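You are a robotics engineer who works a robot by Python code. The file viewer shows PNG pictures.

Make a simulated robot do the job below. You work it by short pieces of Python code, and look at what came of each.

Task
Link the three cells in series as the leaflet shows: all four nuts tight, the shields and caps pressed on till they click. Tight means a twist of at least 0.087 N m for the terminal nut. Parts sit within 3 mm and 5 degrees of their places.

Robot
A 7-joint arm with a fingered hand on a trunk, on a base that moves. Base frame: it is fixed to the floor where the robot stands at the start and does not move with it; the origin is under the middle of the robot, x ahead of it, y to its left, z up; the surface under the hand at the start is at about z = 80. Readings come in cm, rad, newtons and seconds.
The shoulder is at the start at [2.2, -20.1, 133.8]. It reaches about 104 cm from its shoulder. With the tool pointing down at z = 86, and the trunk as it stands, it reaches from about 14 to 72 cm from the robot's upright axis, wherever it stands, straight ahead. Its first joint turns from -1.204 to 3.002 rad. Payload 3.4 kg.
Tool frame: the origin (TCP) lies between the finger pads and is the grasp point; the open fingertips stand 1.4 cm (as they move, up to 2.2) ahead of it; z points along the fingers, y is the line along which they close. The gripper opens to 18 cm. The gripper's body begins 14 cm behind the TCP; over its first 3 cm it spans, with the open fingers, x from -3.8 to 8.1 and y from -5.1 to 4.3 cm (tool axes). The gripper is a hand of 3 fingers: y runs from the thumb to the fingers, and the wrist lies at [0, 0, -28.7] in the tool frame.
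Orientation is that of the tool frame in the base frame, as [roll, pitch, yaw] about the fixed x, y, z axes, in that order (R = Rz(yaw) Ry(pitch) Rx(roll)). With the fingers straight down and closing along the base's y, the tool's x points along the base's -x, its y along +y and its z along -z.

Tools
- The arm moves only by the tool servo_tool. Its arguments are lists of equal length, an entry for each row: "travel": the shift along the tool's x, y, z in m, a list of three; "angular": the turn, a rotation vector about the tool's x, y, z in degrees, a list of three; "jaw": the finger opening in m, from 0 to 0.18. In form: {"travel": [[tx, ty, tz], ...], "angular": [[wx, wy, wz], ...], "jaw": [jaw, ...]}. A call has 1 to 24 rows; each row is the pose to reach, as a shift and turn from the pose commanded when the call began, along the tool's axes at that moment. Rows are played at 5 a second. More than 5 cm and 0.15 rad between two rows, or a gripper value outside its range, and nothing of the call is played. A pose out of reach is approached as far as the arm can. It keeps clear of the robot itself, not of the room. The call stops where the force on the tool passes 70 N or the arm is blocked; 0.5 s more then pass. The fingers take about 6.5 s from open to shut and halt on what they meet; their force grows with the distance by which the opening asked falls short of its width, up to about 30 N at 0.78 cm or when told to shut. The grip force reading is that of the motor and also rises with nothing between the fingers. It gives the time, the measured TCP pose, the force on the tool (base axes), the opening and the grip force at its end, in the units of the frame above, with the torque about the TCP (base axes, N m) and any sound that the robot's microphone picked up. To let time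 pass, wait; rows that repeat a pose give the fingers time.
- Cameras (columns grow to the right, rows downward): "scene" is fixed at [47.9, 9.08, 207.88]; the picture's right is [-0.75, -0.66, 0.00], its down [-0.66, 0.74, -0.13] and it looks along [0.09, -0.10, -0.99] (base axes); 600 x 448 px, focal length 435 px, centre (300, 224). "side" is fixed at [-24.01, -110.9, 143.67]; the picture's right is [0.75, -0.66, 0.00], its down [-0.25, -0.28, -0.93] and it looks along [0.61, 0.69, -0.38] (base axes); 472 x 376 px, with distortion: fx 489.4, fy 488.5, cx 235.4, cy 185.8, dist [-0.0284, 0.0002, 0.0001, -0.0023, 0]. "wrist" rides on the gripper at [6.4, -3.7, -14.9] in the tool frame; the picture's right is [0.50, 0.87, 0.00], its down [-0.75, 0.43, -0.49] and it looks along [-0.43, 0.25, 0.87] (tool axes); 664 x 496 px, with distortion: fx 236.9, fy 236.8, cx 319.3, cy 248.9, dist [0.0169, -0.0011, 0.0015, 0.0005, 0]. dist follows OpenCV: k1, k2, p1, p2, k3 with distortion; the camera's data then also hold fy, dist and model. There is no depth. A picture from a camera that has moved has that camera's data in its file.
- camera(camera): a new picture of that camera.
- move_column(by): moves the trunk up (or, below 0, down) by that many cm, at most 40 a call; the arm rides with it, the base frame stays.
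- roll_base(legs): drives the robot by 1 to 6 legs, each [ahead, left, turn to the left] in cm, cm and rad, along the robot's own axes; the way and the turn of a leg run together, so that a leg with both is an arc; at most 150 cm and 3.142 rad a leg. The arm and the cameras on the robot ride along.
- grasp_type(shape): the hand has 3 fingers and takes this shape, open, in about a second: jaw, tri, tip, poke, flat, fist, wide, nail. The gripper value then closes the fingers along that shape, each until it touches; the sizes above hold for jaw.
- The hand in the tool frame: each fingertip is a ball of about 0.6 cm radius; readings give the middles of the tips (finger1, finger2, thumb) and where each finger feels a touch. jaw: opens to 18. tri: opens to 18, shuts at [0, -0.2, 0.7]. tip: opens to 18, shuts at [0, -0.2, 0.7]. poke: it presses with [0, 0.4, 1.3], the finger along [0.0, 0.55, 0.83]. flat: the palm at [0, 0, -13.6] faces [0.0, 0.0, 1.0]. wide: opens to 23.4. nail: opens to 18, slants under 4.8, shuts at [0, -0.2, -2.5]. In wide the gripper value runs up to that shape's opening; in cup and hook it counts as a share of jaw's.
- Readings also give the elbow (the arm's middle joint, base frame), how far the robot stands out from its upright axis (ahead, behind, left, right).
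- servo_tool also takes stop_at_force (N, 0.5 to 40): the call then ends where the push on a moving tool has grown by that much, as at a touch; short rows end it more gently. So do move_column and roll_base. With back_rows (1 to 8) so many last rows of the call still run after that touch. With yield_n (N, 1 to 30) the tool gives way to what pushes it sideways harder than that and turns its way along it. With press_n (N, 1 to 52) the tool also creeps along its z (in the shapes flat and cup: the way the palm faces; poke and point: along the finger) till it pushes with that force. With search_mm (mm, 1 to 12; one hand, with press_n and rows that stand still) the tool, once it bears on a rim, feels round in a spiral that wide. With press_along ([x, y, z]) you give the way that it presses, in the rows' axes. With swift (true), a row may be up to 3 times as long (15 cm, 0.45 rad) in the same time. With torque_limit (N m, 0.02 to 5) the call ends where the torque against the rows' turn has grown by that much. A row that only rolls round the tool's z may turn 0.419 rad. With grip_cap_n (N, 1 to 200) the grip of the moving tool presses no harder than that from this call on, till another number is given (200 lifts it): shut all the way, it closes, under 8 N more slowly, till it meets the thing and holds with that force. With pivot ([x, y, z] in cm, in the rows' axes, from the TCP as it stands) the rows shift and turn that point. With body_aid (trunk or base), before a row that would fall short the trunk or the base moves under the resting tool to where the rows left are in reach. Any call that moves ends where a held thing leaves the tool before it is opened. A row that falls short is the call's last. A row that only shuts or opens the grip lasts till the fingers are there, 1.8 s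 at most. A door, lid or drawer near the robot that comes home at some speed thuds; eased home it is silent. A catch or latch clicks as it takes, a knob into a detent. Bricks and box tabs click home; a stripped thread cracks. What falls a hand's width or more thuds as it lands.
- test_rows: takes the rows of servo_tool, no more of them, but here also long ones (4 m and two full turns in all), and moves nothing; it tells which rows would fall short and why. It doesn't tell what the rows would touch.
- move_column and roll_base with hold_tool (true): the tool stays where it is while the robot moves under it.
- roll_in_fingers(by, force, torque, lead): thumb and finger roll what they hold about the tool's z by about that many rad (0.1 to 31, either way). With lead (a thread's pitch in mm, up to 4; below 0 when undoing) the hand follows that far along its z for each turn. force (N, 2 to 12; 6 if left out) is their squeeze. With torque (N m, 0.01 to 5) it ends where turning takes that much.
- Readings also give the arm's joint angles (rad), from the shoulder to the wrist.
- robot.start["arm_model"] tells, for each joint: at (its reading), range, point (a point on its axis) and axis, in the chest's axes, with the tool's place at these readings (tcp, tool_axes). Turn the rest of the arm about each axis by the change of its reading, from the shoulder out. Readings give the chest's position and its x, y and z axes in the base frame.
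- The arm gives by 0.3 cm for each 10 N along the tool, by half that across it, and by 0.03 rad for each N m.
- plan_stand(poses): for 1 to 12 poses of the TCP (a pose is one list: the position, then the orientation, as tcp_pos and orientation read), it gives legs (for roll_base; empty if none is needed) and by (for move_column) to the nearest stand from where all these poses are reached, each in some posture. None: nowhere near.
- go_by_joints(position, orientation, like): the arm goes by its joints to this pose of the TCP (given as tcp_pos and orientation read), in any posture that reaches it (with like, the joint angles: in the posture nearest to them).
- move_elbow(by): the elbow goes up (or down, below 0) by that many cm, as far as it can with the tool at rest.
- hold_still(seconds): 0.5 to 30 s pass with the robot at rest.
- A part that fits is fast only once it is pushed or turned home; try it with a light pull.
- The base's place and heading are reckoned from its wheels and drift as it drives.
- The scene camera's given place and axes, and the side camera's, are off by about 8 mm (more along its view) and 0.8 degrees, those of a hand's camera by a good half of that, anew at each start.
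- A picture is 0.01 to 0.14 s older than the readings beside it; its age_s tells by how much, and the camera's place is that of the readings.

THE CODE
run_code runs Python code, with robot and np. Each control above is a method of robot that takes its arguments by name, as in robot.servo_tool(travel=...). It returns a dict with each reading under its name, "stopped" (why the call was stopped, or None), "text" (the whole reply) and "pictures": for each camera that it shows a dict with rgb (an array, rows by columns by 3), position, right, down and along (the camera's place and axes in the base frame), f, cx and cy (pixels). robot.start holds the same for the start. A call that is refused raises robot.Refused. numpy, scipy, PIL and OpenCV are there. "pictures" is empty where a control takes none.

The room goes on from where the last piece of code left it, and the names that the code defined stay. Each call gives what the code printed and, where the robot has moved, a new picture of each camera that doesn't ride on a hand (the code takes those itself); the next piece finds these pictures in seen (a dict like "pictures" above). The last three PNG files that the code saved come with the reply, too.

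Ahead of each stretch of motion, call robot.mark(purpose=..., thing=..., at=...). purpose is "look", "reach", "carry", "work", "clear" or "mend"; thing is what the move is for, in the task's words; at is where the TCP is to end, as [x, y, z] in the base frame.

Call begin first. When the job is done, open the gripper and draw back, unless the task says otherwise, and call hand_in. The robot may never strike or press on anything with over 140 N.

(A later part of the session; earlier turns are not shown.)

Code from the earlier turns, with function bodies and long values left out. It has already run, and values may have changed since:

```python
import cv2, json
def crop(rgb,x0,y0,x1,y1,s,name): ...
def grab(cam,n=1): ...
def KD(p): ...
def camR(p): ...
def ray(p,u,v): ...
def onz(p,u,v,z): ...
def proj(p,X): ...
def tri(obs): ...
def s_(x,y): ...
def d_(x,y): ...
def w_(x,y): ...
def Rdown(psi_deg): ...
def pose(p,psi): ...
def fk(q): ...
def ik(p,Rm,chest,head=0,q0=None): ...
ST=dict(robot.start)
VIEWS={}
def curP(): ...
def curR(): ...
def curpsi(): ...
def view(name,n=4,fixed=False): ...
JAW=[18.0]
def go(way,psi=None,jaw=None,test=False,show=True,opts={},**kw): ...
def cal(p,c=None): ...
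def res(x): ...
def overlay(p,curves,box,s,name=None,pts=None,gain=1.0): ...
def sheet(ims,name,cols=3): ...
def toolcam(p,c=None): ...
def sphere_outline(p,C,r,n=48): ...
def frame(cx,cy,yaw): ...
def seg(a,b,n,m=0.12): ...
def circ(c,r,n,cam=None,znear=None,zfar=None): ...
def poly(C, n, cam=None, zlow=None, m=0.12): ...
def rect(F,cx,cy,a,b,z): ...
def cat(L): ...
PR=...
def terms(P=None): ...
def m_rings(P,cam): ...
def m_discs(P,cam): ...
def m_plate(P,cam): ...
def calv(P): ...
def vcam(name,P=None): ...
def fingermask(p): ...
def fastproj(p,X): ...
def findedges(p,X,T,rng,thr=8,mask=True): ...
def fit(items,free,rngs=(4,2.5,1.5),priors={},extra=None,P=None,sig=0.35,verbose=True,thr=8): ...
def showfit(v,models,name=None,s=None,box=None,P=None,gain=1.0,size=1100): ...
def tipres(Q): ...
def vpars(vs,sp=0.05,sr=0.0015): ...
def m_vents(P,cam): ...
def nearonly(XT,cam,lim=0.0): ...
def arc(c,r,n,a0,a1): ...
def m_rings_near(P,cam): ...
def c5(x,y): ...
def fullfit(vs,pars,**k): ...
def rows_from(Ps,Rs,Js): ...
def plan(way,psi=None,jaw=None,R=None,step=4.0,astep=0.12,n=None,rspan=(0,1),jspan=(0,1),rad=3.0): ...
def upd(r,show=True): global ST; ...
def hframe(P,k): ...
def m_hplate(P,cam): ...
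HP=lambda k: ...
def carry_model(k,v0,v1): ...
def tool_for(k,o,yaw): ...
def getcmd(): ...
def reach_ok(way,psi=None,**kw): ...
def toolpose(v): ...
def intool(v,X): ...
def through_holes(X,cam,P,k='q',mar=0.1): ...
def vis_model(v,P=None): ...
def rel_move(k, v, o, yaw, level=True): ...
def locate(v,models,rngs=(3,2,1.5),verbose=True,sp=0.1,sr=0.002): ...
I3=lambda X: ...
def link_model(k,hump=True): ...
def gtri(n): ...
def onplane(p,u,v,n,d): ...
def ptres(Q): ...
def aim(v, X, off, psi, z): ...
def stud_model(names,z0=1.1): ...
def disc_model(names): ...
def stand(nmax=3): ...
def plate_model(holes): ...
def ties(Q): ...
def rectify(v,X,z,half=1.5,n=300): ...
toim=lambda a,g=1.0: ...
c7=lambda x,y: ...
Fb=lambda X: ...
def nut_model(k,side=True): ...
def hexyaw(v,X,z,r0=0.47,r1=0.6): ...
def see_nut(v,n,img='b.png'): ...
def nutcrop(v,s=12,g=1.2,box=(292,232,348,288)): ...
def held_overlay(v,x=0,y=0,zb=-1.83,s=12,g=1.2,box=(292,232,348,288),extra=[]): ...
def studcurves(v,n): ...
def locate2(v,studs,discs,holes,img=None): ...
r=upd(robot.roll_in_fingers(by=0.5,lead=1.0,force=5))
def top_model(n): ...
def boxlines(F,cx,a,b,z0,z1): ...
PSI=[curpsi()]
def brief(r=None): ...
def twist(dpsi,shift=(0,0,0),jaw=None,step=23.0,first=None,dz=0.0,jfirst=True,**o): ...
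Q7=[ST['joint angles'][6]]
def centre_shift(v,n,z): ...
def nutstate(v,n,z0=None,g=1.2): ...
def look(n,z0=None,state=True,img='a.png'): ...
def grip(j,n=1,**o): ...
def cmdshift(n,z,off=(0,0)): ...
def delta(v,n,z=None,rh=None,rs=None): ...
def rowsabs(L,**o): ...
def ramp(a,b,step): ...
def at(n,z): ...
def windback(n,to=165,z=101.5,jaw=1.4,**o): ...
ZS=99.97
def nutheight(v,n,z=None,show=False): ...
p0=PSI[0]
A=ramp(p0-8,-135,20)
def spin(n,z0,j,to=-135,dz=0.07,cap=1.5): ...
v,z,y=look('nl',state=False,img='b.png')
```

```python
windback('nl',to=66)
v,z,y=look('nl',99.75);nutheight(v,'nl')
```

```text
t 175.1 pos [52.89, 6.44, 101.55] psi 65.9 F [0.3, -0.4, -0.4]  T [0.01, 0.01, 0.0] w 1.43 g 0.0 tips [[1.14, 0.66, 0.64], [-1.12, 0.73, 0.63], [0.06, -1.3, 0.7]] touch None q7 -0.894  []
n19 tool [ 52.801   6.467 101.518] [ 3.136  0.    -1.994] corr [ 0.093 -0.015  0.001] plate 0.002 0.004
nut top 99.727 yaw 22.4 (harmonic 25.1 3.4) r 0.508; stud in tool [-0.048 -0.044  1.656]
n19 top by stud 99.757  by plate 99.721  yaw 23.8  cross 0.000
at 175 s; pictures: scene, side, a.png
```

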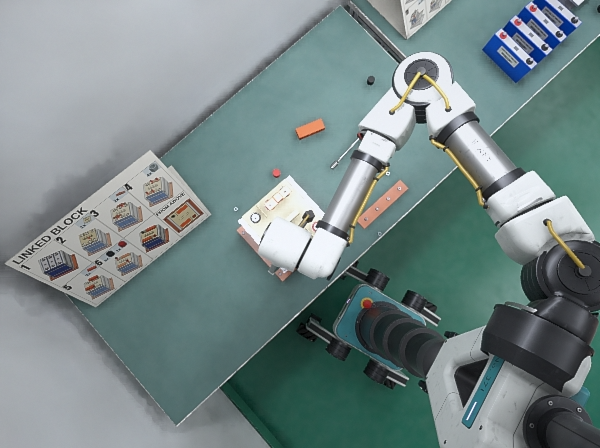

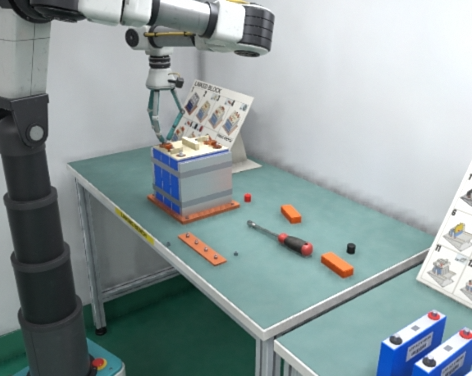

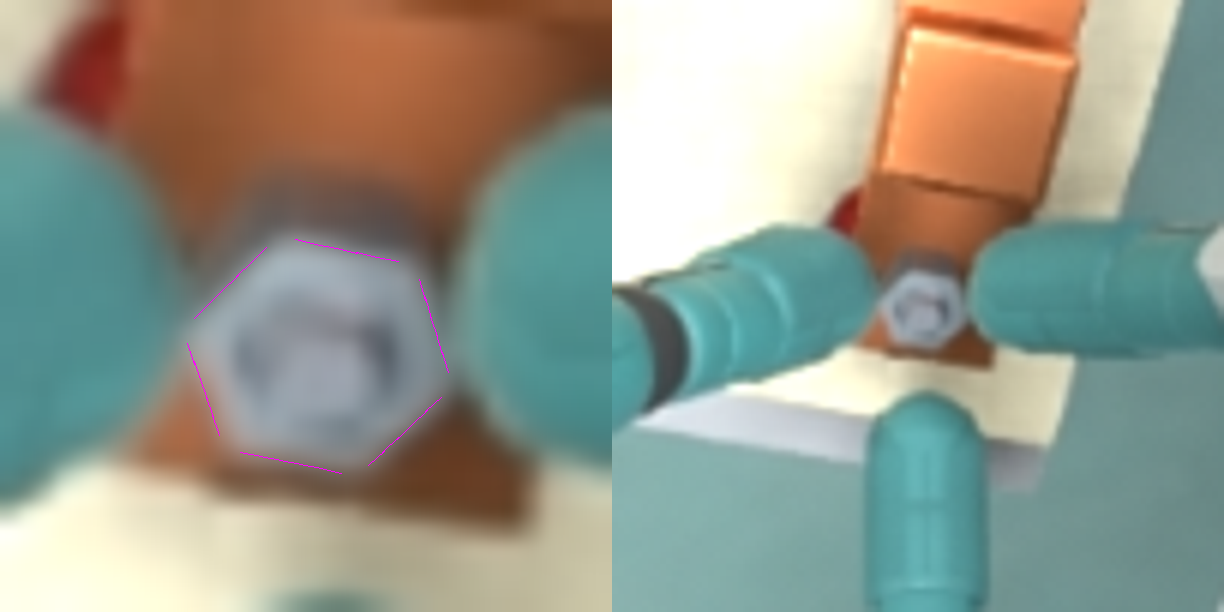

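```python
brief()
print(ST['text'] if isinstance(ST,dict) and 'text' in ST else type(ST))
```

```text
t 175.1 pos [52.89, 6.44, 101.55] psi 65.9 F [0.3, -0.4, -0.4]  T [0.01, 0.01, 0.0] w 1.43 g 0.0 tips [[1.14, 0.66, 0.64], [-1.12, 0.73, 0.63], [0.06, -1.3, 0.7]] touch None q7 -0.894  []
time: 175.1
tcp_pos: [52.89, 6.44, 101.55]
orientation: [3.137, 0.001, -1.991]
ft_force: [0.3, -0.4, -0.4]
torque: [0.01, 0.01, 0.0]
gripper_width: 1.43
grasp_force: 0.0
shape: tip
fingertips: [[1.14, 0.66, 0.64], [-1.12, 0.73, 0.63], [0.06, -1.3, 0.7]]
joint angles: [1.309, 0.621, -1.674, 2.227, 1.248, -1.503, -0.894]
elbow: [52.11, -29.77, 133.79]
joints allow a turn about the tool's z of: [4.014, -2.094]
trunk travel left (down, up): [-53.4, 0.9]
robot x, y, heading: [10.51, 2.51, 0.202]
stands out: [47.9, 27.0, 27.0, 47.3]
chest position: [11.41, 1.97, 142.74]
chest axes: [[0.9797, 0.2003, -0.0024], [-0.2003, 0.9797, 0.0034], [0.003, -0.0029, 1.0]]
at 175 s; pictures: none, as the robot has not moved
```

```python
v,z,y=look('nl',99.73)
print(z,y, PSI,Q7,JAW)
```

```text
n20 tool [ 52.808   6.471 101.509] [ 3.136 -0.    -1.995] corr [ 0.088 -0.014  0.011] plate 0.006 0.004
nut top 99.724 yaw 22.8 (harmonic 25.6 3.5) r 0.508; stud in tool [-0.042 -0.04   1.647]
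99.72351275957155 22.803335663490987 [np.float64(65.9243661309268)] [-0.894] [1.4]
at 175 s; pictures: a.png
```

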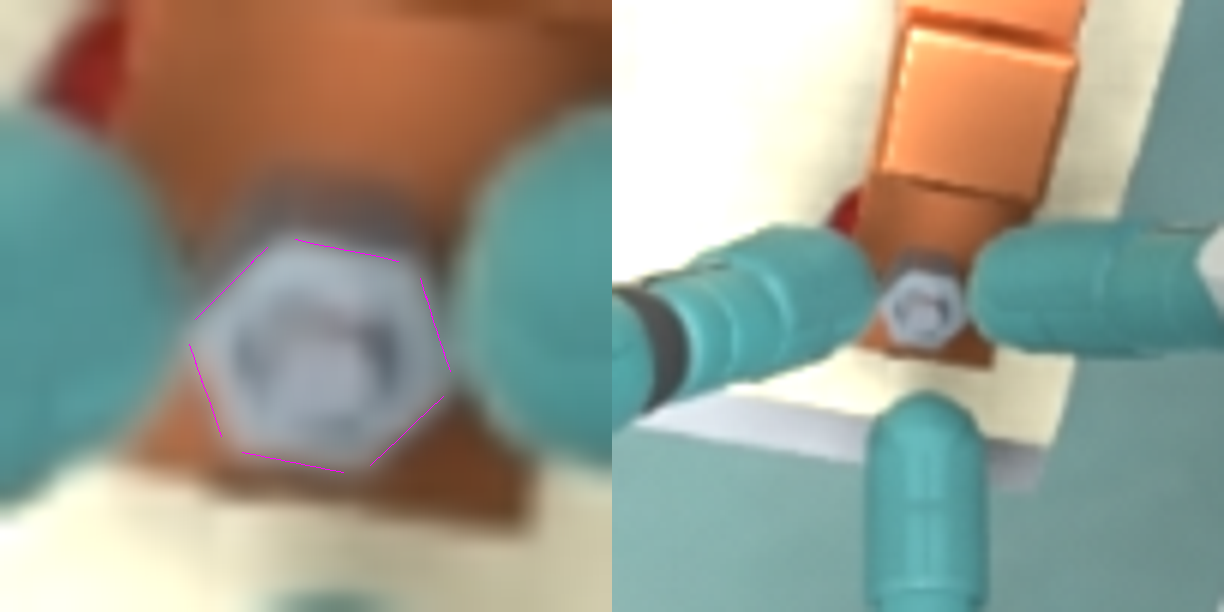

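```python
def sense(n=6):
    T=[];F=[];G=[];P=[]
    for i in range(n):
        r=robot.camera(camera='wrist')
        if 'torque' not in r: print(r.keys(),r['text']);return
        T.append(r['torque']);F.append(r['ft_force']);G.append(r['grasp_force']);P.append(r['fingertips'])
    print('mean T',np.mean(T,0).round(3),'sd',np.std(T,0).round(3),'F',np.mean(F,0).round(2),'g',np.mean(G).round(1),'tips',np.mean(P,0).round(2).tolist());return np.mean(T,0)
sense()
robot.mark(purpose='work',thing='first nut',at=[float(x) for x in at('nl',100.3)])
r=rowsabs([(at('nl',101.2),57,1.4),(at('nl',100.85),48,1.4),(at('nl',100.55),43,1.4),(at('nl',100.33),42,1.4)],stop_at_force=3)
print(r['text'])
v,z,y=look('nl',99.73)
```

```text
dict_keys(['stopped', 'text', 'taken', 'pictures']) taken
Traceback (most recent call last):
  File "code75", line 10, in <module>
    r=rowsabs([(at('nl',101.2),57,1.4),(at('nl',100.85),48,1.4),(at('nl',100.55),43,1.4),(at('nl',100.33),42,1.4)],stop_at_force=3)
  File "code66", line 6, in rowsabs
    r=robot.servo_tool(**rows,**o);JAW[0]=L[-1][2];upd(r,False)
Refused: row 1 steps farther than a row can; nothing moved
at 175 s; pictures: scene, side
```

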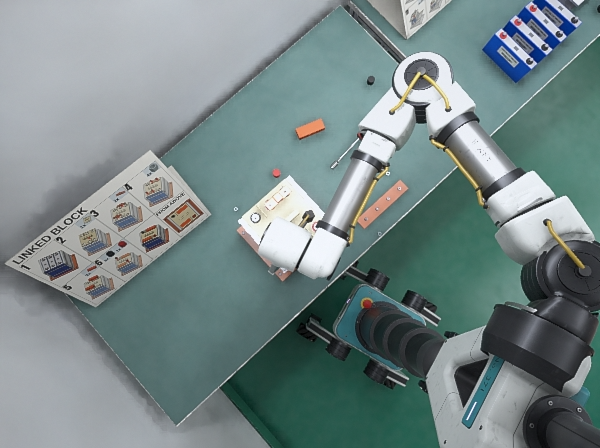

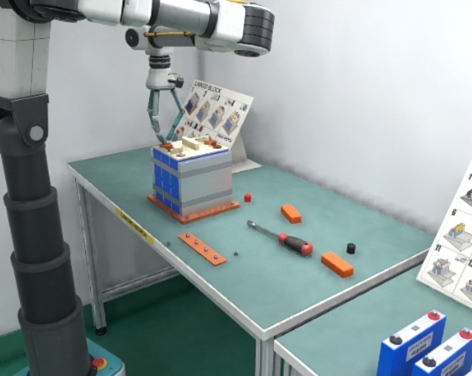

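```python
r=rowsabs([(at('nl',101.2),58,1.4),(at('nl',100.85),50,1.4),(at('nl',100.55),44,1.4),(at('nl',100.33),42,1.4)],stop_at_force=3)
print(r['text'])
v,z,y=look('nl',99.73)
```

```text
t 176.5 pos [52.78, 6.51, 100.35] psi 42.1 F [0.6, 2.3, 1.5]  T [0.02, -0.04, 0.01] w 1.39 g 0.0 tips [[1.14, 0.66, 0.64], [-1.12, 0.73, 0.63], [0.02, -1.15, 0.77]] touch [None, None, [0.41, -1.81, 0.61]] q7 -0.489  []
time: 176.5
tcp_pos: [52.78, 6.51, 100.35]
orientation: [3.137, -0.003, -2.407]
ft_force: [0.6, 2.3, 1.5]
torque: [0.02, -0.04, 0.01]
gripper_width: 1.39
grasp_force: 0.0
shape: tip
fingertips: [[1.14, 0.66, 0.64], [-1.12, 0.73, 0.63], [0.02, -1.15, 0.77]]
touch: [-, -, [0.41, -1.81, 0.61]]
joint angles: [1.251, 0.621, -1.644, 2.217, 1.208, -1.524, -0.489]
elbow: [51.66, -30.01, 132.05]
joints allow a turn about the tool's z of: [3.665, -2.618]
trunk travel left (down, up): [-53.4, 0.9]
robot x, y, heading: [10.51, 2.52, 0.202]
stands out: [46.1, 27.0, 27.0, 47.1]
chest position: [11.4, 2.01, 142.75]
chest axes: [[0.9797, 0.2004, -0.0024], [-0.2004, 0.9797, 0.0031], [0.003, -0.0026, 1.0]]
n21 tool [ 52.745   6.506 100.381] [ 3.137 -0.005 -2.409] corr [ 0.045  0.052 -0.038] plate -0.004 0.03
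nut top 99.804 yaw 22.1 (harmonic 21.9 5.2) r 0.508; stud in tool [-0.077 -0.082  0.518]
at 177 s; pictures: scene, side, a.png
```

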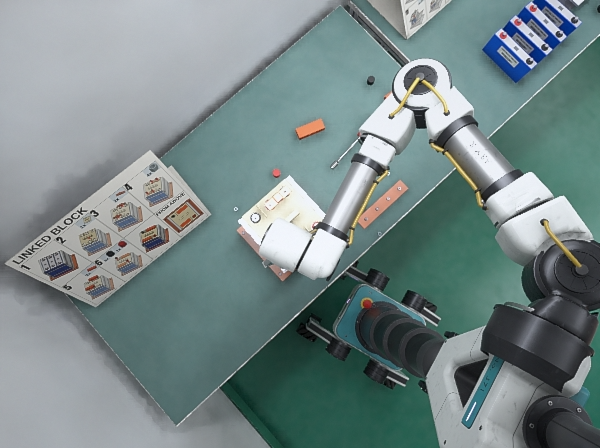

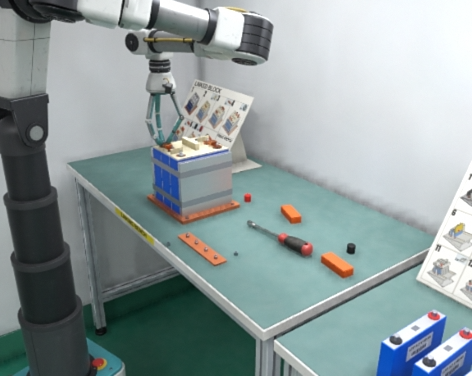

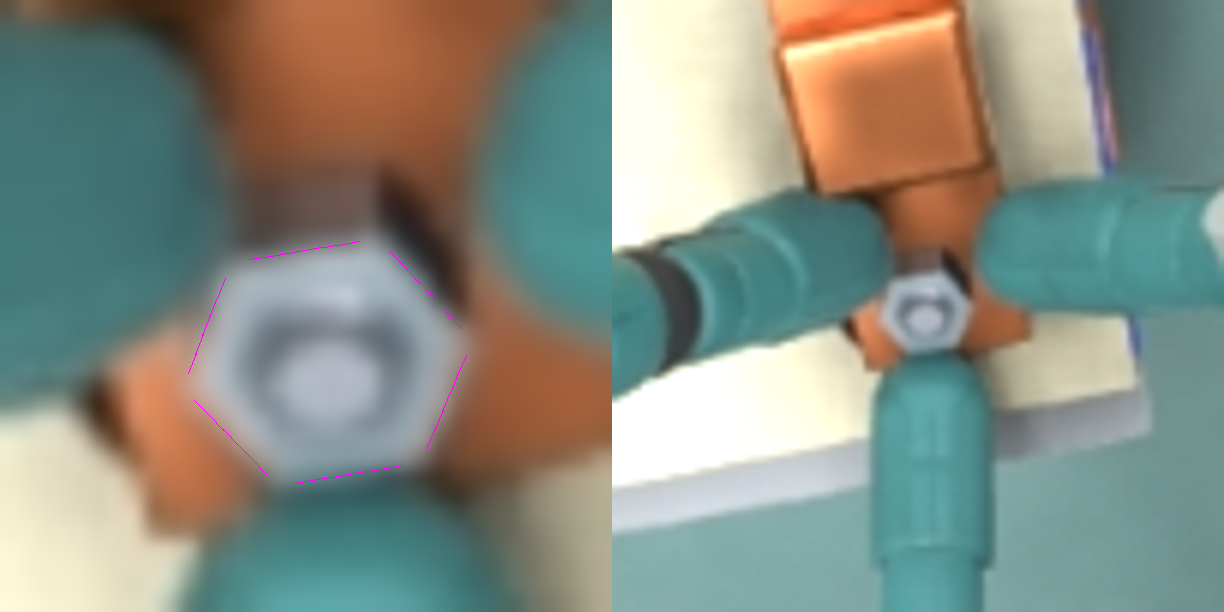

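```python
p=np.array(at('nl',100.33))+[0.07,0,0]
r=rowsabs([(p,42,0.0)]*3,grip_cap_n=12)
print(r['text'])
v,z,y=look('nl',99.73)
```

```text
t 178.2 pos [52.96, 6.45, 100.33] psi 42.1 F [-0.9, -1.6, 1.5] [-0.04, 0.22, 2.61] T [-0.03, 0.04, 0.02] w 0.62 g 12.2 tips [[0.73, 0.4, 0.65], [-0.82, 0.6, 0.65], [-0.04, -0.76, 0.7]] touch [[0.58, 0.28, 0.78], [-0.45, 0.33, 0.68], [0.13, -0.4, 0.7]] q7 -0.494  []
time: 178.2
tcp_pos: [52.96, 6.45, 100.33]
orientation: [3.136, -0.003, -2.407]
ft_force: [-0.9, -1.6, 1.5]
mean force: [-0.04, 0.22, 2.61]
torque: [-0.03, 0.04, 0.02]
gripper_width: 0.62
grasp_force: 12.2
shape: tip
fingertips: [[0.73, 0.4, 0.65], [-0.82, 0.6, 0.65], [-0.04, -0.76, 0.7]]
touch: [[0.58, 0.28, 0.78], [-0.45, 0.33, 0.68], [0.13, -0.4, 0.7]]
joint angles: [1.251, 0.621, -1.644, 2.211, 1.211, -1.522, -0.494]
elbow: [51.66, -30.01, 132.05]
joints allow a turn about the tool's z of: [3.665, -2.618]
trunk travel left (down, up): [-53.4, 0.9]
robot x, y, heading: [10.51, 2.51, 0.202]
stands out: [46.3, 27.0, 27.0, 47.1]
chest position: [11.38, 1.96, 142.74]
chest axes: [[0.9797, 0.2003, -0.0021], [-0.2003, 0.9797, 0.0034], [0.0028, -0.0029, 1.0]]
n22 tool [ 52.885   6.467 100.336] [ 3.136 -0.004 -2.41 ] corr [-0.045  0.04  -0.076] plate -0.003 0.035
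nut top 99.838 yaw 47.0 (harmonic 38.9 2.3) r 0.467; stud in tool [0.002 0.04  0.474]
at 178 s; pictures: scene, side, a.png
```

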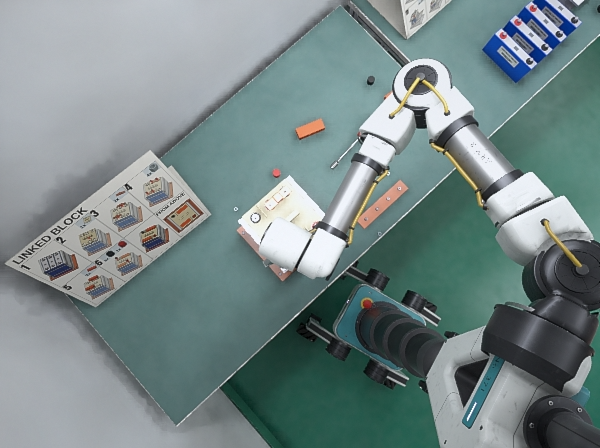

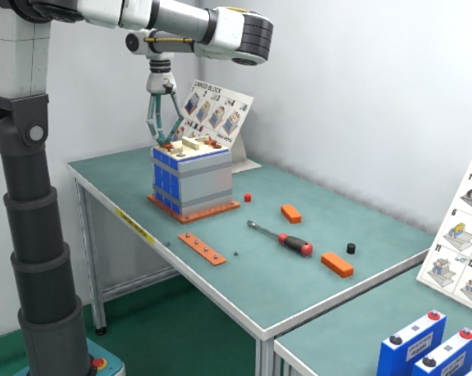

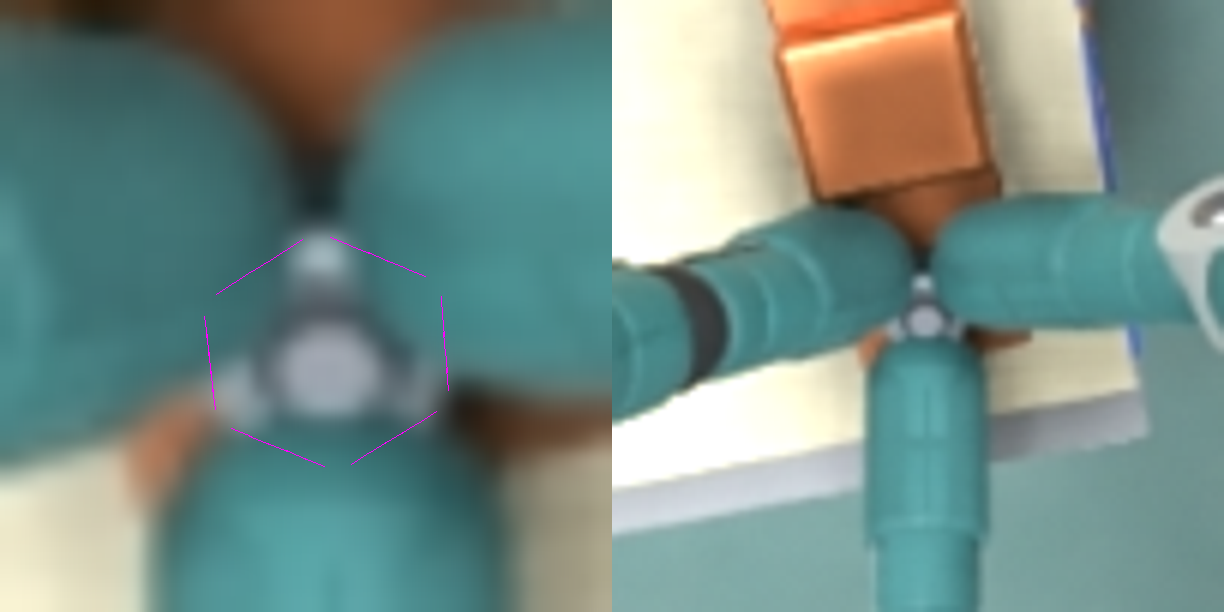

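```python
def tipang():
    t=np.array(ST['fingertips']);a=np.degrees(np.arctan2(t[:,1],t[:,0]));print('tip r',np.hypot(t[:,0],t[:,1]).round(2),'lag',(np.array([30,147,-87.5])-a).round(1))
p=np.array(at('nl',100.36))+[0.03,0,0]
r=rowsabs([(p,a,0.0) for a in (37,32,27,22)],torque_limit=0.15)
tipang()
v,z,y=look('nl',99.73,state=False)
```

```text
t 179.6 pos [52.7, 6.47, 100.72] psi 21.9 F [-1.7, -1.1, 7.2]  T [-0.01, -0.04, 0.03] w 0.66 g 11.4 tips [[0.53, 0.29, 0.55], [-0.59, 0.33, 0.43], [0.04, -0.45, 0.48]] touch [[0.38, 0.36, 1.12], [-0.5, 0.23, 1.11], [0.22, -0.45, 1.12]] q7 -0.141  []
tip r [0.6  0.68 0.45] lag [ 1.3 -3.8 -2.6]
n23 tool [ 52.886   6.573 100.696] [ 3.139  0.001 -2.759] corr [-0.088  0.134 -0.043] plate -0.017 0.017
stud in tool [ 0.059 -0.062  0.834]
at 180 s; pictures: scene, side, a.png
```

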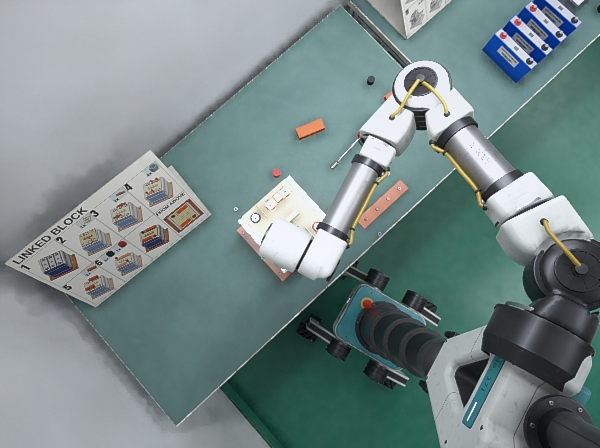

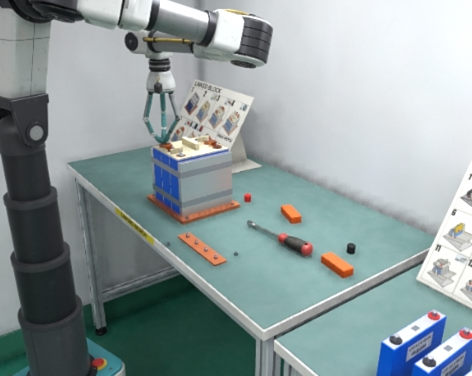

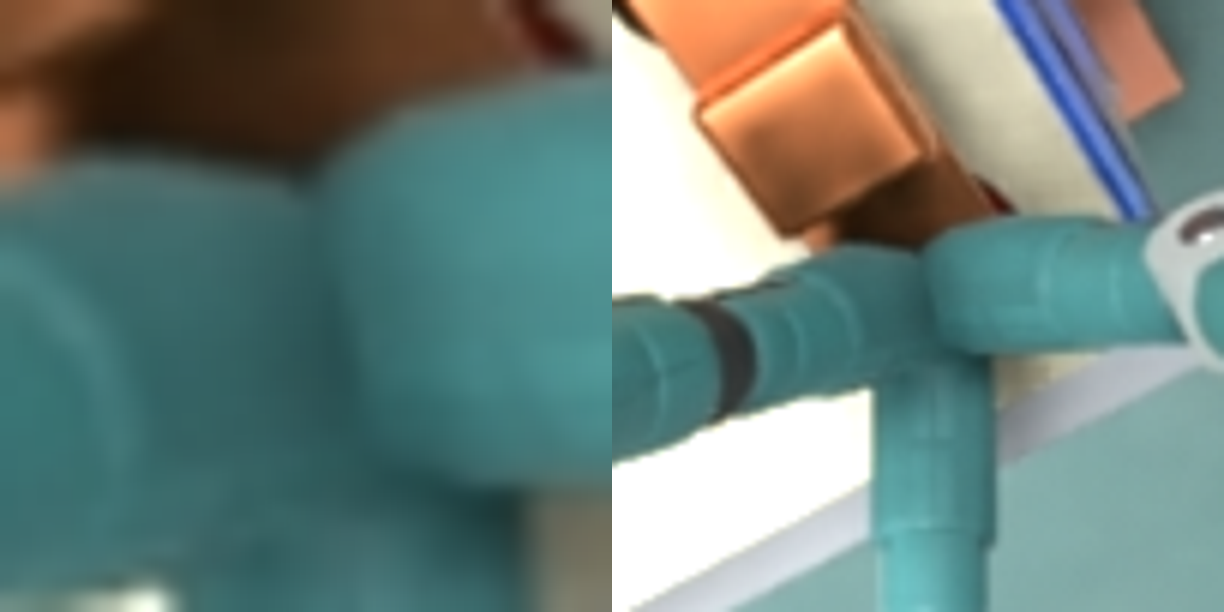

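```python
def roll(dpsi,step=15,hold=0,pre=0,jaw=None,**o):
    A=[0.0]*pre+(ramp(0,dpsi,step) if dpsi else [])+[dpsi]*hold
    j=JAW[0] if jaw is None else jaw
    r=robot.servo_tool(travel=[[0,0,0]]*len(A),angular=[[0,0,-float(a)] for a in A],jaw=[j/100]*len(A),**o);JAW[0]=j;upd(r,False)
    g=PSI[0]+dpsi if not r['stopped'] else PSI[0]-np.degrees(ST['joint angles'][6]-Q7[0])
    PSI[0]=curpsi()+360*round((g-curpsi())/360);Q7[0]=ST['joint angles'][6];brief();tipang();return r
r=roll(-45,step=10,pre=2,hold=2,press_n=14,torque_limit=0.15)
v,z,y=look('nl',99.73,state=False)
```

```text
t 181.6 pos [52.87, 6.58, 100.58] psi -22.7 F [-0.1, -2.7, 13.5] [-0.01, -1.93, 14.42] T [-0.04, 0.06, 0.1] w 0.82 g 12.2 tips [[0.78, 0.07, 0.62], [-0.36, 0.52, 0.56], [0.07, -0.52, 0.52]] touch [[0.6, 0.27, 1.22], [-0.38, 0.25, 1.17], [0.12, -0.54, 1.08]] q7 0.604  []
tip r [0.78 0.63 0.52] lag [24.9 22.3 -5.2]
n24 tool [ 52.991   6.544 100.723] [ 3.135 -0.003  2.746] corr [ 0.06   0.144 -0.056] plate -0.02 0.019
stud in tool [ 0.106 -0.103  0.861]
at 182 s; pictures: scene, side, a.png
```

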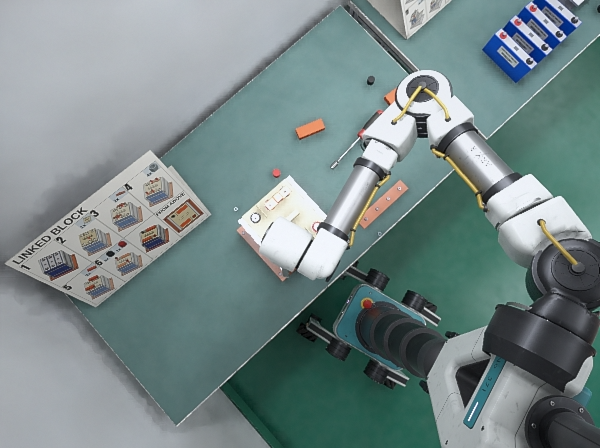

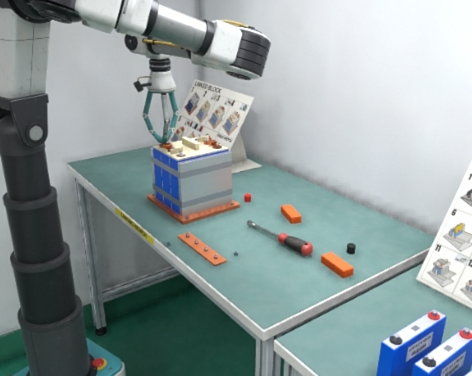

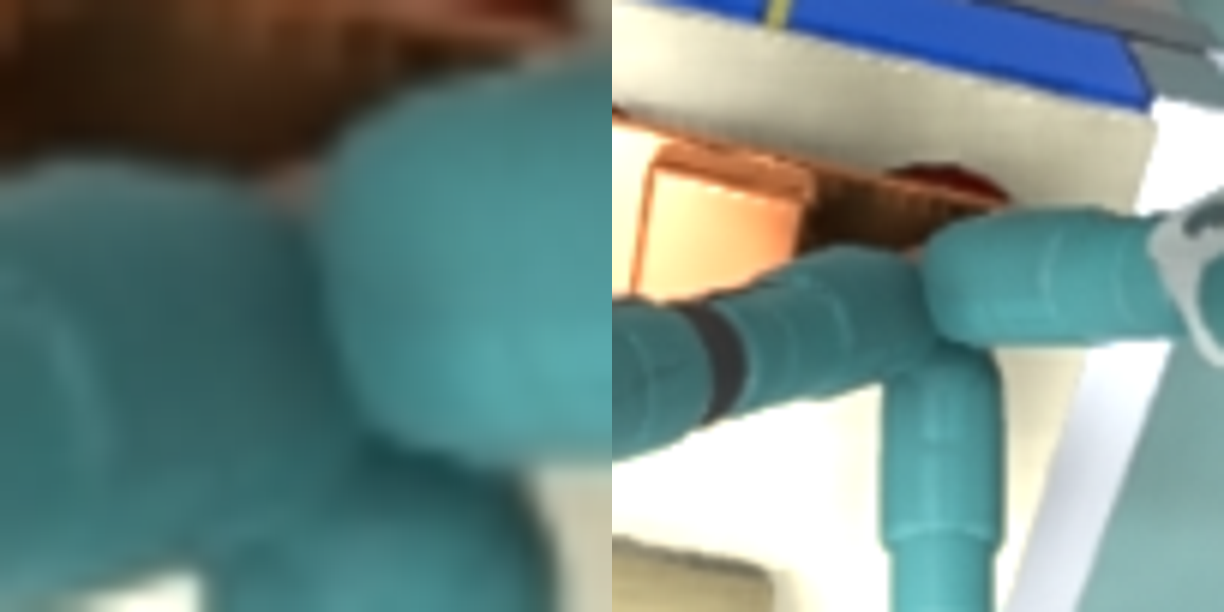

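```python
def sense(n=4,s=0.5):
    T=[];F=[];P=[];C=[]
    for i in range(n):
        r=robot.hold_still(seconds=s);upd(r,False)
        T.append(r['torque']);F.append(r.get('mean force',r['ft_force']));P.append(r['fingertips']);C.append([c if c else [np.nan]*3 for c in r.get('touch',[None]*3)])
    print('Tz',[t[2] for t in T],'mean T',np.mean(T,0).round(3),'F',np.mean(F,0).round(2),'tips',np.mean(P,0).round(2).tolist(),'touch',np.mean(C,0).round(2).tolist(),'z',r['tcp_pos'][2]);return r
r=sense(5);print(r['text'])
```

```text
Tz [0.12, 0.07, 0.09, 0.11, 0.09] mean T [-0.016  0.042  0.096] F [ 0.   -2.14 13.57] tips [[0.78, 0.07, 0.62], [-0.36, 0.52, 0.56], [0.07, -0.52, 0.52]] touch [[0.63, 0.31, 1.2], [-0.35, 0.34, 1.2], [0.11, -0.48, 1.06]] z 100.58
time: 184.2
tcp_pos: [52.87, 6.58, 100.58]
orientation: [3.136, -0.003, 2.744]
ft_force: [0.5, -3.0, 14.1]
mean force: [0.12, -2.35, 13.45]
torque: [-0.01, 0.04, 0.09]
gripper_width: 0.82
grasp_force: 12.1
shape: tip
fingertips: [[0.78, 0.07, 0.62], [-0.36, 0.52, 0.56], [0.07, -0.52, 0.52]]
touch: [[0.63, 0.24, 1.25], [-0.36, 0.39, 1.18], [0.16, -0.58, 1.04]]
joint angles: [1.14, 0.618, -1.522, 2.213, 1.166, -1.614, 0.606]
elbow: [51.07, -30.04, 129.07]
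trunk travel left (down, up): [-53.4, 0.9]
robot x, y, heading: [10.51, 2.51, 0.202]
stands out: [48.2, 27.0, 27.0, 47.0]
chest position: [11.35, 2.08, 142.85]
chest axes: [[0.9797, 0.2003, -0.0009], [-0.2003, 0.9797, 0.0039], [0.0017, -0.0036, 1.0]]
at 184 s; pictures: scene, side
```

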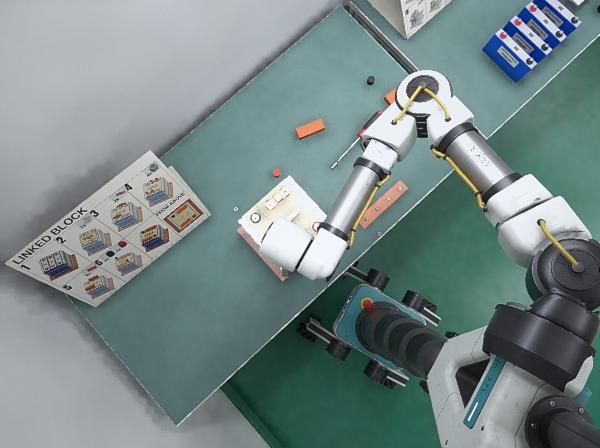

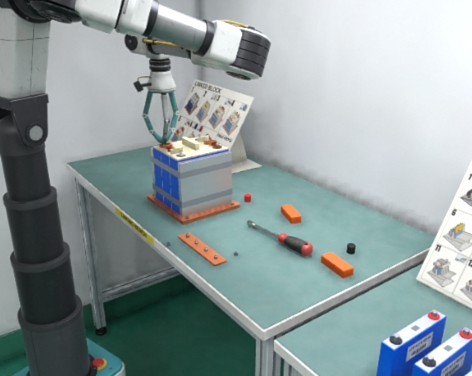

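```python
r=roll(-32,step=8,pre=2,hold=1,press_n=22,torque_limit=0.09)
r=sense(4)
```

```text
t 186.0 pos [52.95, 6.33, 100.6] psi -54.9 F [-3.3, -5.4, 19.9]  T [-0.05, 0.11, -0.03] w 0.88 g 11.9 tips [[0.87, -0.06, 0.65], [-0.16, 0.61, 0.54], [-0.03, -0.41, 0.36]] touch [[0.69, 0.0, 1.05], [-0.11, 0.5, 1.15], [-0.01, -0.48, 1.03]] q7 1.141  []
tip r [0.87 0.63 0.41] lag [33.9 42.3  6.7]
Tz [0.03, 0.02, 0.0, -0.01] mean T [-0.055  0.105  0.01 ] F [-2.34 -5.14 20.47] tips [[0.87, -0.06, 0.65], [-0.16, 0.61, 0.54], [-0.03, -0.41, 0.36]] touch [[0.69, 0.01, 1.12], [-0.08, 0.52, 1.11], [0.01, -0.52, 1.0]] z 100.6
at 188 s; pictures: scene, side
```

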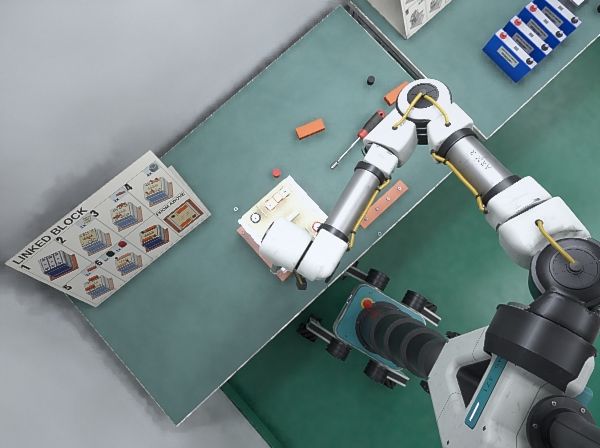

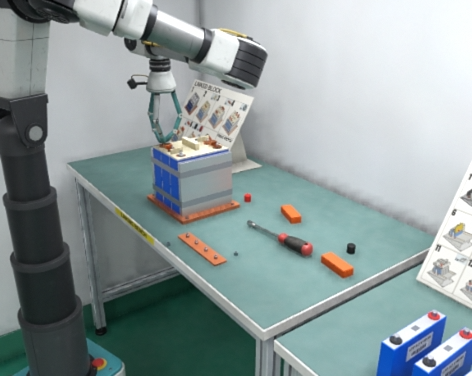

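```python
r=roll(-36,step=9,pre=2,hold=0,press_n=20,torque_limit=0.17,grip_cap_n=2)
print(r['text'])
r=sense(3)
v,z,y=look('nl',99.73,state=False)
from PIL import Image
Image.fromarray(VIEWS[v]['rgb'].astype(np.uint8)).resize((1328,992),Image.LANCZOS).save('b.png')
s=grab('side',4);Image.fromarray(s['rgb'].astype(np.uint8)).crop((120,50,210,160)).resize((810,990),Image.LANCZOS).save('c.png')
```

```text
t 189.8 pos [52.83, 6.51, 100.84] psi -91.0 F [-4.3, -5.1, 22.0]  T [-0.1, 0.1, 0.05] w 0.71 g 1.8 tips [[0.75, 0.12, 0.62], [-0.41, 0.58, 0.61], [0.01, -0.48, 0.47]] touch [[0.56, 0.07, 1.08], [-0.35, 0.22, 1.06], [0.03, -0.51, 1.13]] q7 1.745  []
tip r [0.76 0.71 0.48] lag [20.9 21.7  1.3]
time: 189.8
tcp_pos: [52.83, 6.51, 100.84]
orientation: [3.138, -0.002, 1.554]
ft_force: [-4.3, -5.1, 22.0]
torque: [-0.1, 0.1, 0.05]
gripper_width: 0.71
grasp_force: 1.8
shape: tip
fingertips: [[0.75, 0.12, 0.62], [-0.41, 0.58, 0.61], [0.01, -0.48, 0.47]]
touch: [[0.56, 0.07, 1.08], [-0.35, 0.22, 1.06], [0.03, -0.51, 1.13]]
joint angles: [0.991, 0.585, -1.363, 2.204, 1.105, -1.747, 1.745]
elbow: [48.75, -29.4, 124.98]
joints allow a turn about the tool's z of: [1.396, -4.887]
trunk travel left (down, up): [-53.4, 0.9]
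robot x, y, heading: [10.51, 2.51, 0.202]
stands out: [46.5, 27.0, 27.0, 46.5]
chest position: [11.0, 1.9, 142.76]
chest axes: [[0.9797, 0.2003, 0.0004], [-0.2003, 0.9797, 0.0044], [0.0004, -0.0044, 1.0]]
Tz [0.04, 0.06, 0.05] mean T [-0.05  0.09  0.05] F [-3.28 -5.02 21.34] tips [[0.75, 0.12, 0.62], [-0.41, 0.58, 0.61], [0.01, -0.48, 0.47]] touch [[0.62, 0.12, 1.13], [-0.3, 0.28, 1.1], [0.02, -0.49, 1.11]] z 100.84
n25 tool [ 52.964   6.428 100.783] [ 3.138 -0.001  1.552] corr [-0.019  0.094  0.04 ] plate -0.013 0.01
stud in tool [ 0.066 -0.115  0.921]
at 191 s; pictures: scene, side, a.png, b.png, c.png
```

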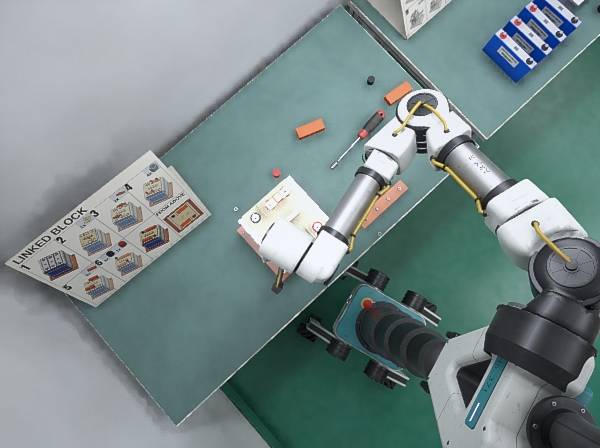

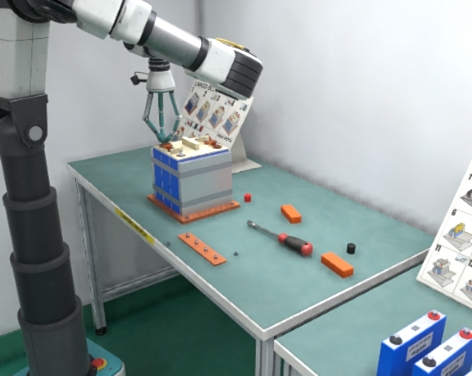

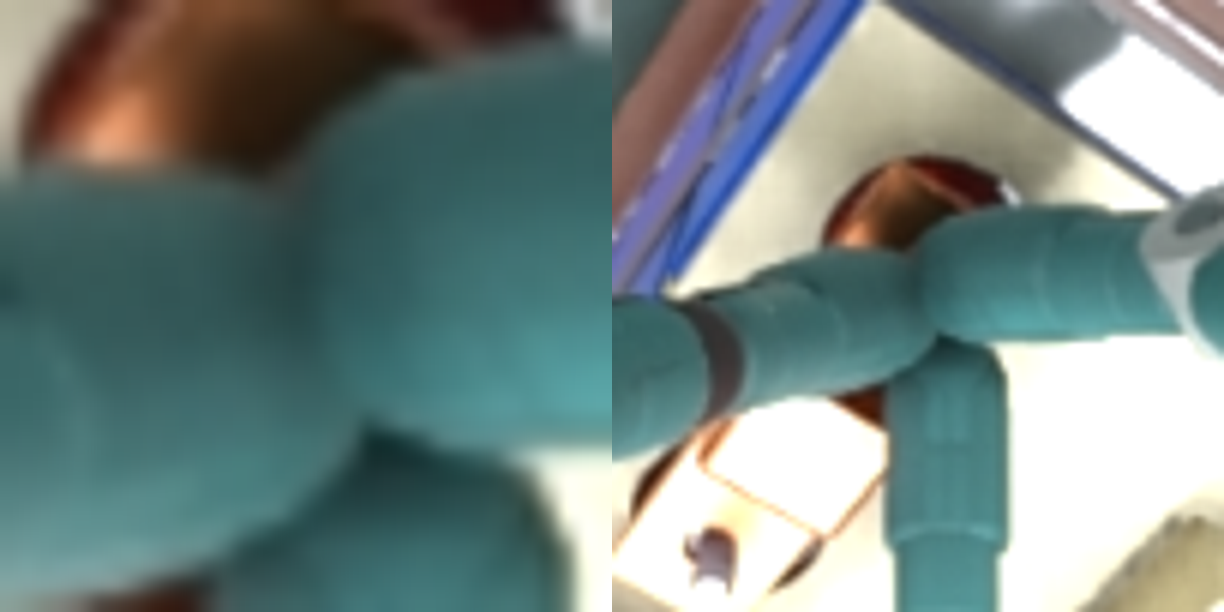

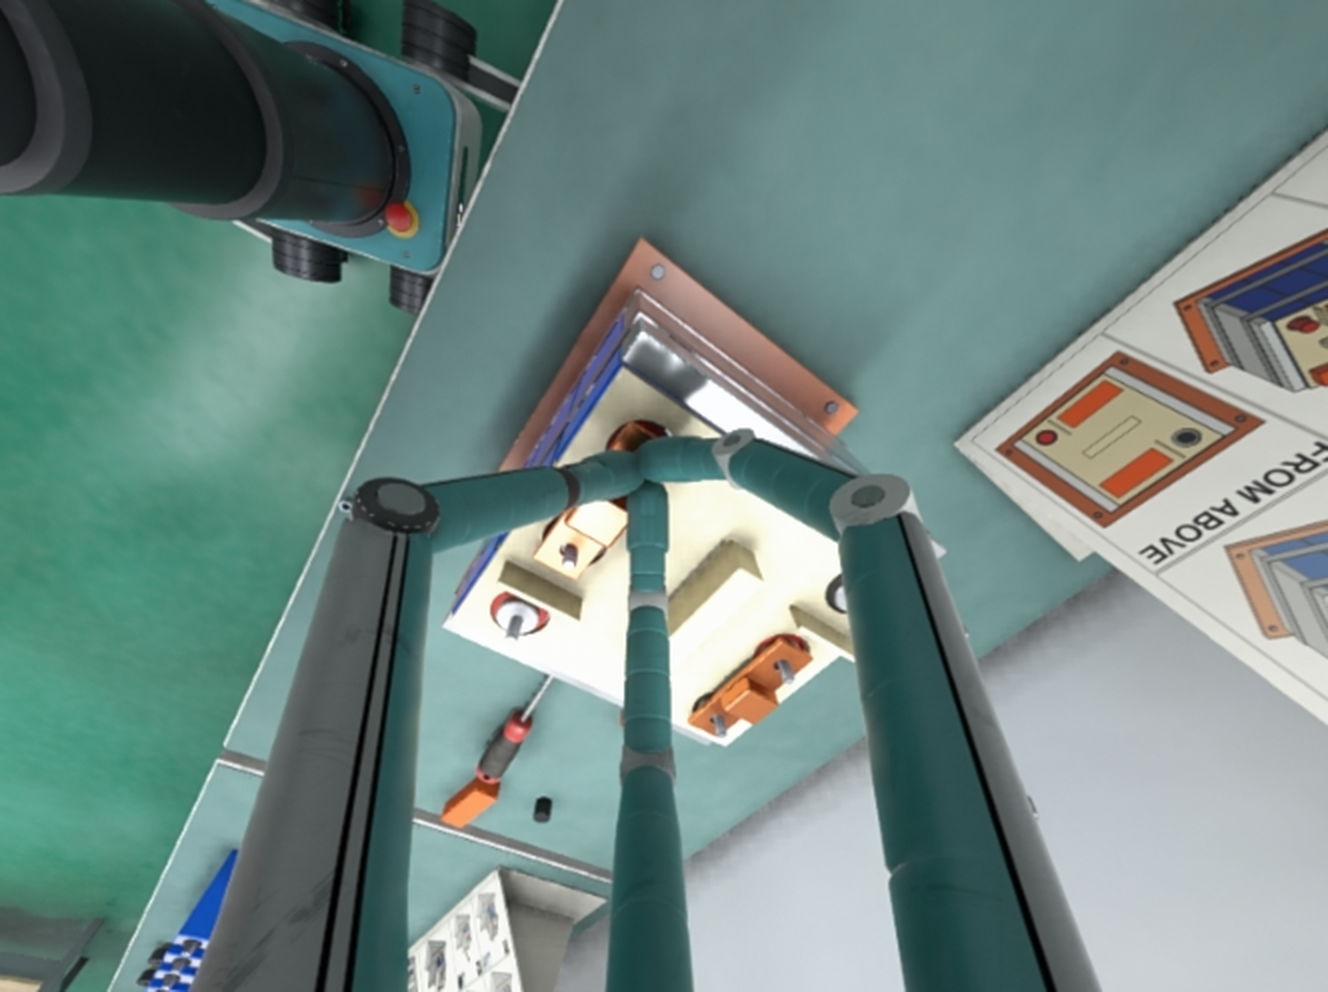

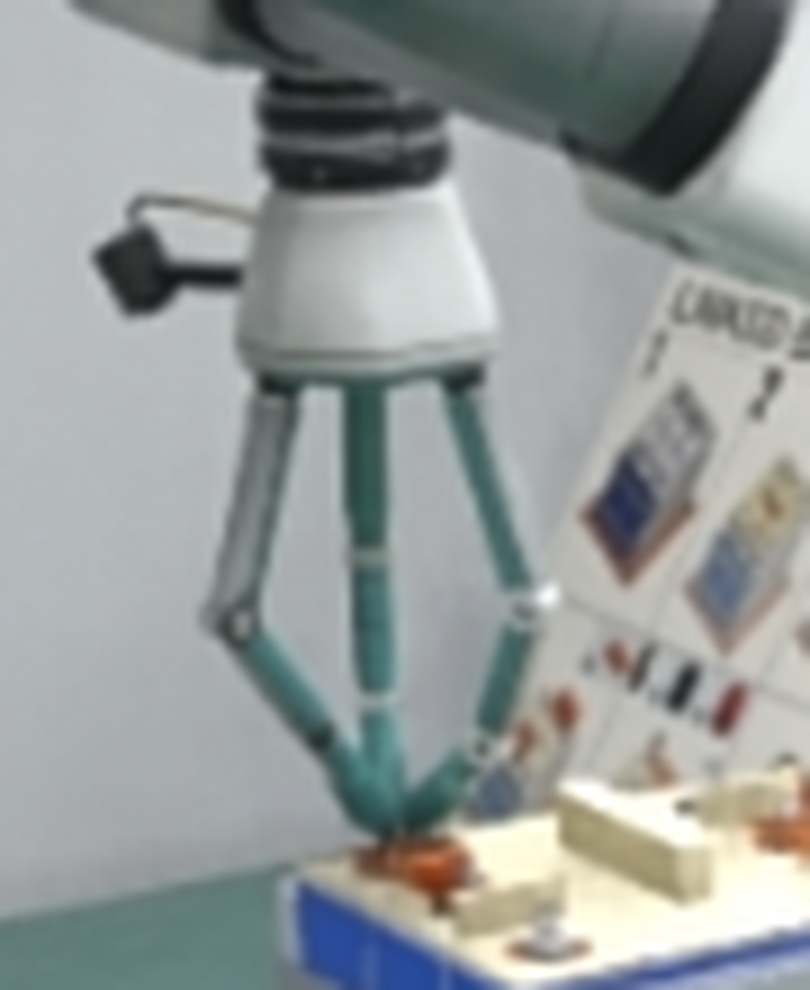

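```python
print(getcmd()[0])
r=rowsabs([(at('nl',100.9),PSI[0],0.0),(at('nl',101.55),PSI[0],0.6),(at('nl',101.55),PSI[0]+8,1.4)]+[(at('nl',101.55),a,1.4) for a in ramp(PSI[0]+8,66,23)])
v,z,y=look('nl',99.72)
nutheight(v,'nl');nutheight('n20','nl')
```

```text
[52.891  6.518 99.9  ]
t 193.9 pos [52.86, 6.33, 101.52] psi 65.9 F [-0.3, -0.9, 0.2]  T [0.0, 0.0, -0.02] w 1.38 g 0.0 tips [[1.28, 0.72, 0.63], [-1.05, 0.68, 0.66], [0.01, -1.39, 0.62]] touch None q7 -0.904  []
n26 tool [ 52.82    6.268 101.604] [ 3.136 -0.001 -1.995] corr [ 0.062 -0.006  0.04 ] plate -0.011 -0.0
nut top 99.703 yaw 31.2 (harmonic 33.8 3.0) r 0.502; stud in tool [-0.223  0.053  1.742]
n26 top by stud 99.813  by plate 99.710  yaw 31.8  cross 0.013
n20 top by stud 99.760  by plate 99.719  yaw 24.1  cross 0.000
at 194 s; pictures: scene, side, a.png
```

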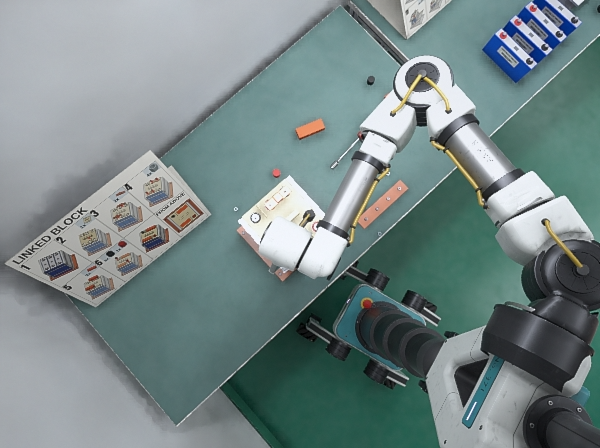

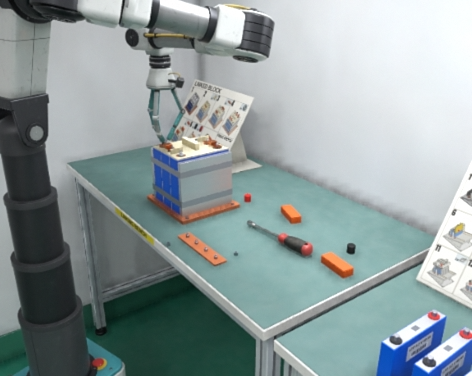

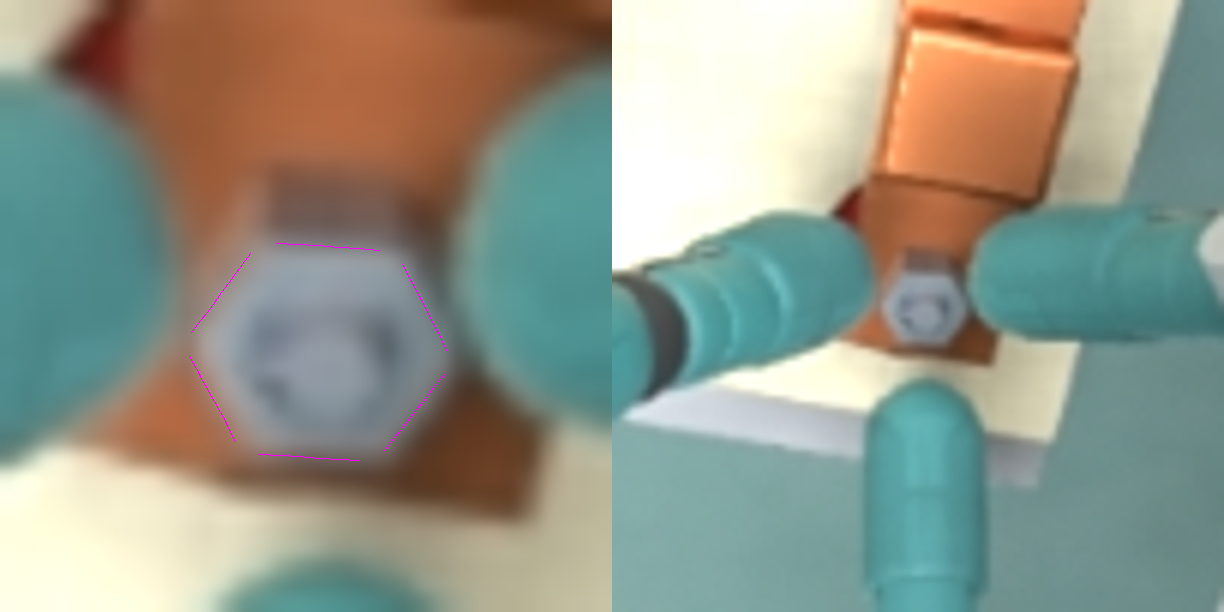

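```python
p=np.array(at('nl',0))+[0.02,0.06,0]
r=rowsabs([(p+[0,0,101.4],66,0.55),(p+[0,0,101.15],66,0.55),(p+[0,0,100.85],66,0.55),(p+[0,0,100.55],66,0.55),(p+[0,0,100.3],66,0.55)],grip_cap_n=8)
tipang()
r=roll(-30,step=10,pre=1,grip_cap_n=1.5,torque_limit=0.17)
r=sense(3)
v,z,y=look('nl',99.72,state=False)
```

```text
t 195.5 pos [52.94, 6.63, 100.85] psi 65.9 F [0.1, -0.3, 13.8]  T [0.0, 0.03, 0.04] w 0.56 g 0.1 tips [[0.62, 0.31, 0.64], [-0.52, 0.3, 0.6], [-0.04, -0.95, 0.86]] touch [[0.47, 0.28, 1.19], [-0.43, 0.25, 1.27], None] q7 -0.908  []
tip r [0.69 0.6  0.95] lag [ 3.4 -3.   4.9]
t 197.0 pos [52.93, 6.55, 100.48] psi 36.2 F [1.1, -0.3, 4.3]  T [-0.01, 0.0, 0.03] w 0.77 g 1.1 tips [[1.1, 0.55, 0.85], [-0.94, 0.51, 0.79], [0.01, -0.98, 0.64]] touch [[1.15, 0.48, 1.44], [-0.51, 0.23, 0.79], [0.21, -0.86, 0.79]] q7 -0.401  []
tip r [1.23 1.07 0.98] lag [ 3.4 -4.5  1.9]
Tz [0.04, 0.03, 0.01] mean T [-0.007 -0.027  0.027] F [1.29 1.06 2.28] tips [[1.04, 0.52, 0.77], [-0.93, 0.48, 0.72], [0.01, -0.98, 0.64]] touch [[0.71, 0.39, 0.98], [-0.47, 0.3, 0.8], [0.18, -1.1, 0.7]] z 100.29
n27 tool [ 52.905   6.538 100.412] [ 3.136  0.002 -2.511] corr [-0.057  0.101  0.063] plate -0.001 0.017
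stud in tool [ 0.067 -0.006  0.55 ]
at 198 s; pictures: scene, side, a.png
```

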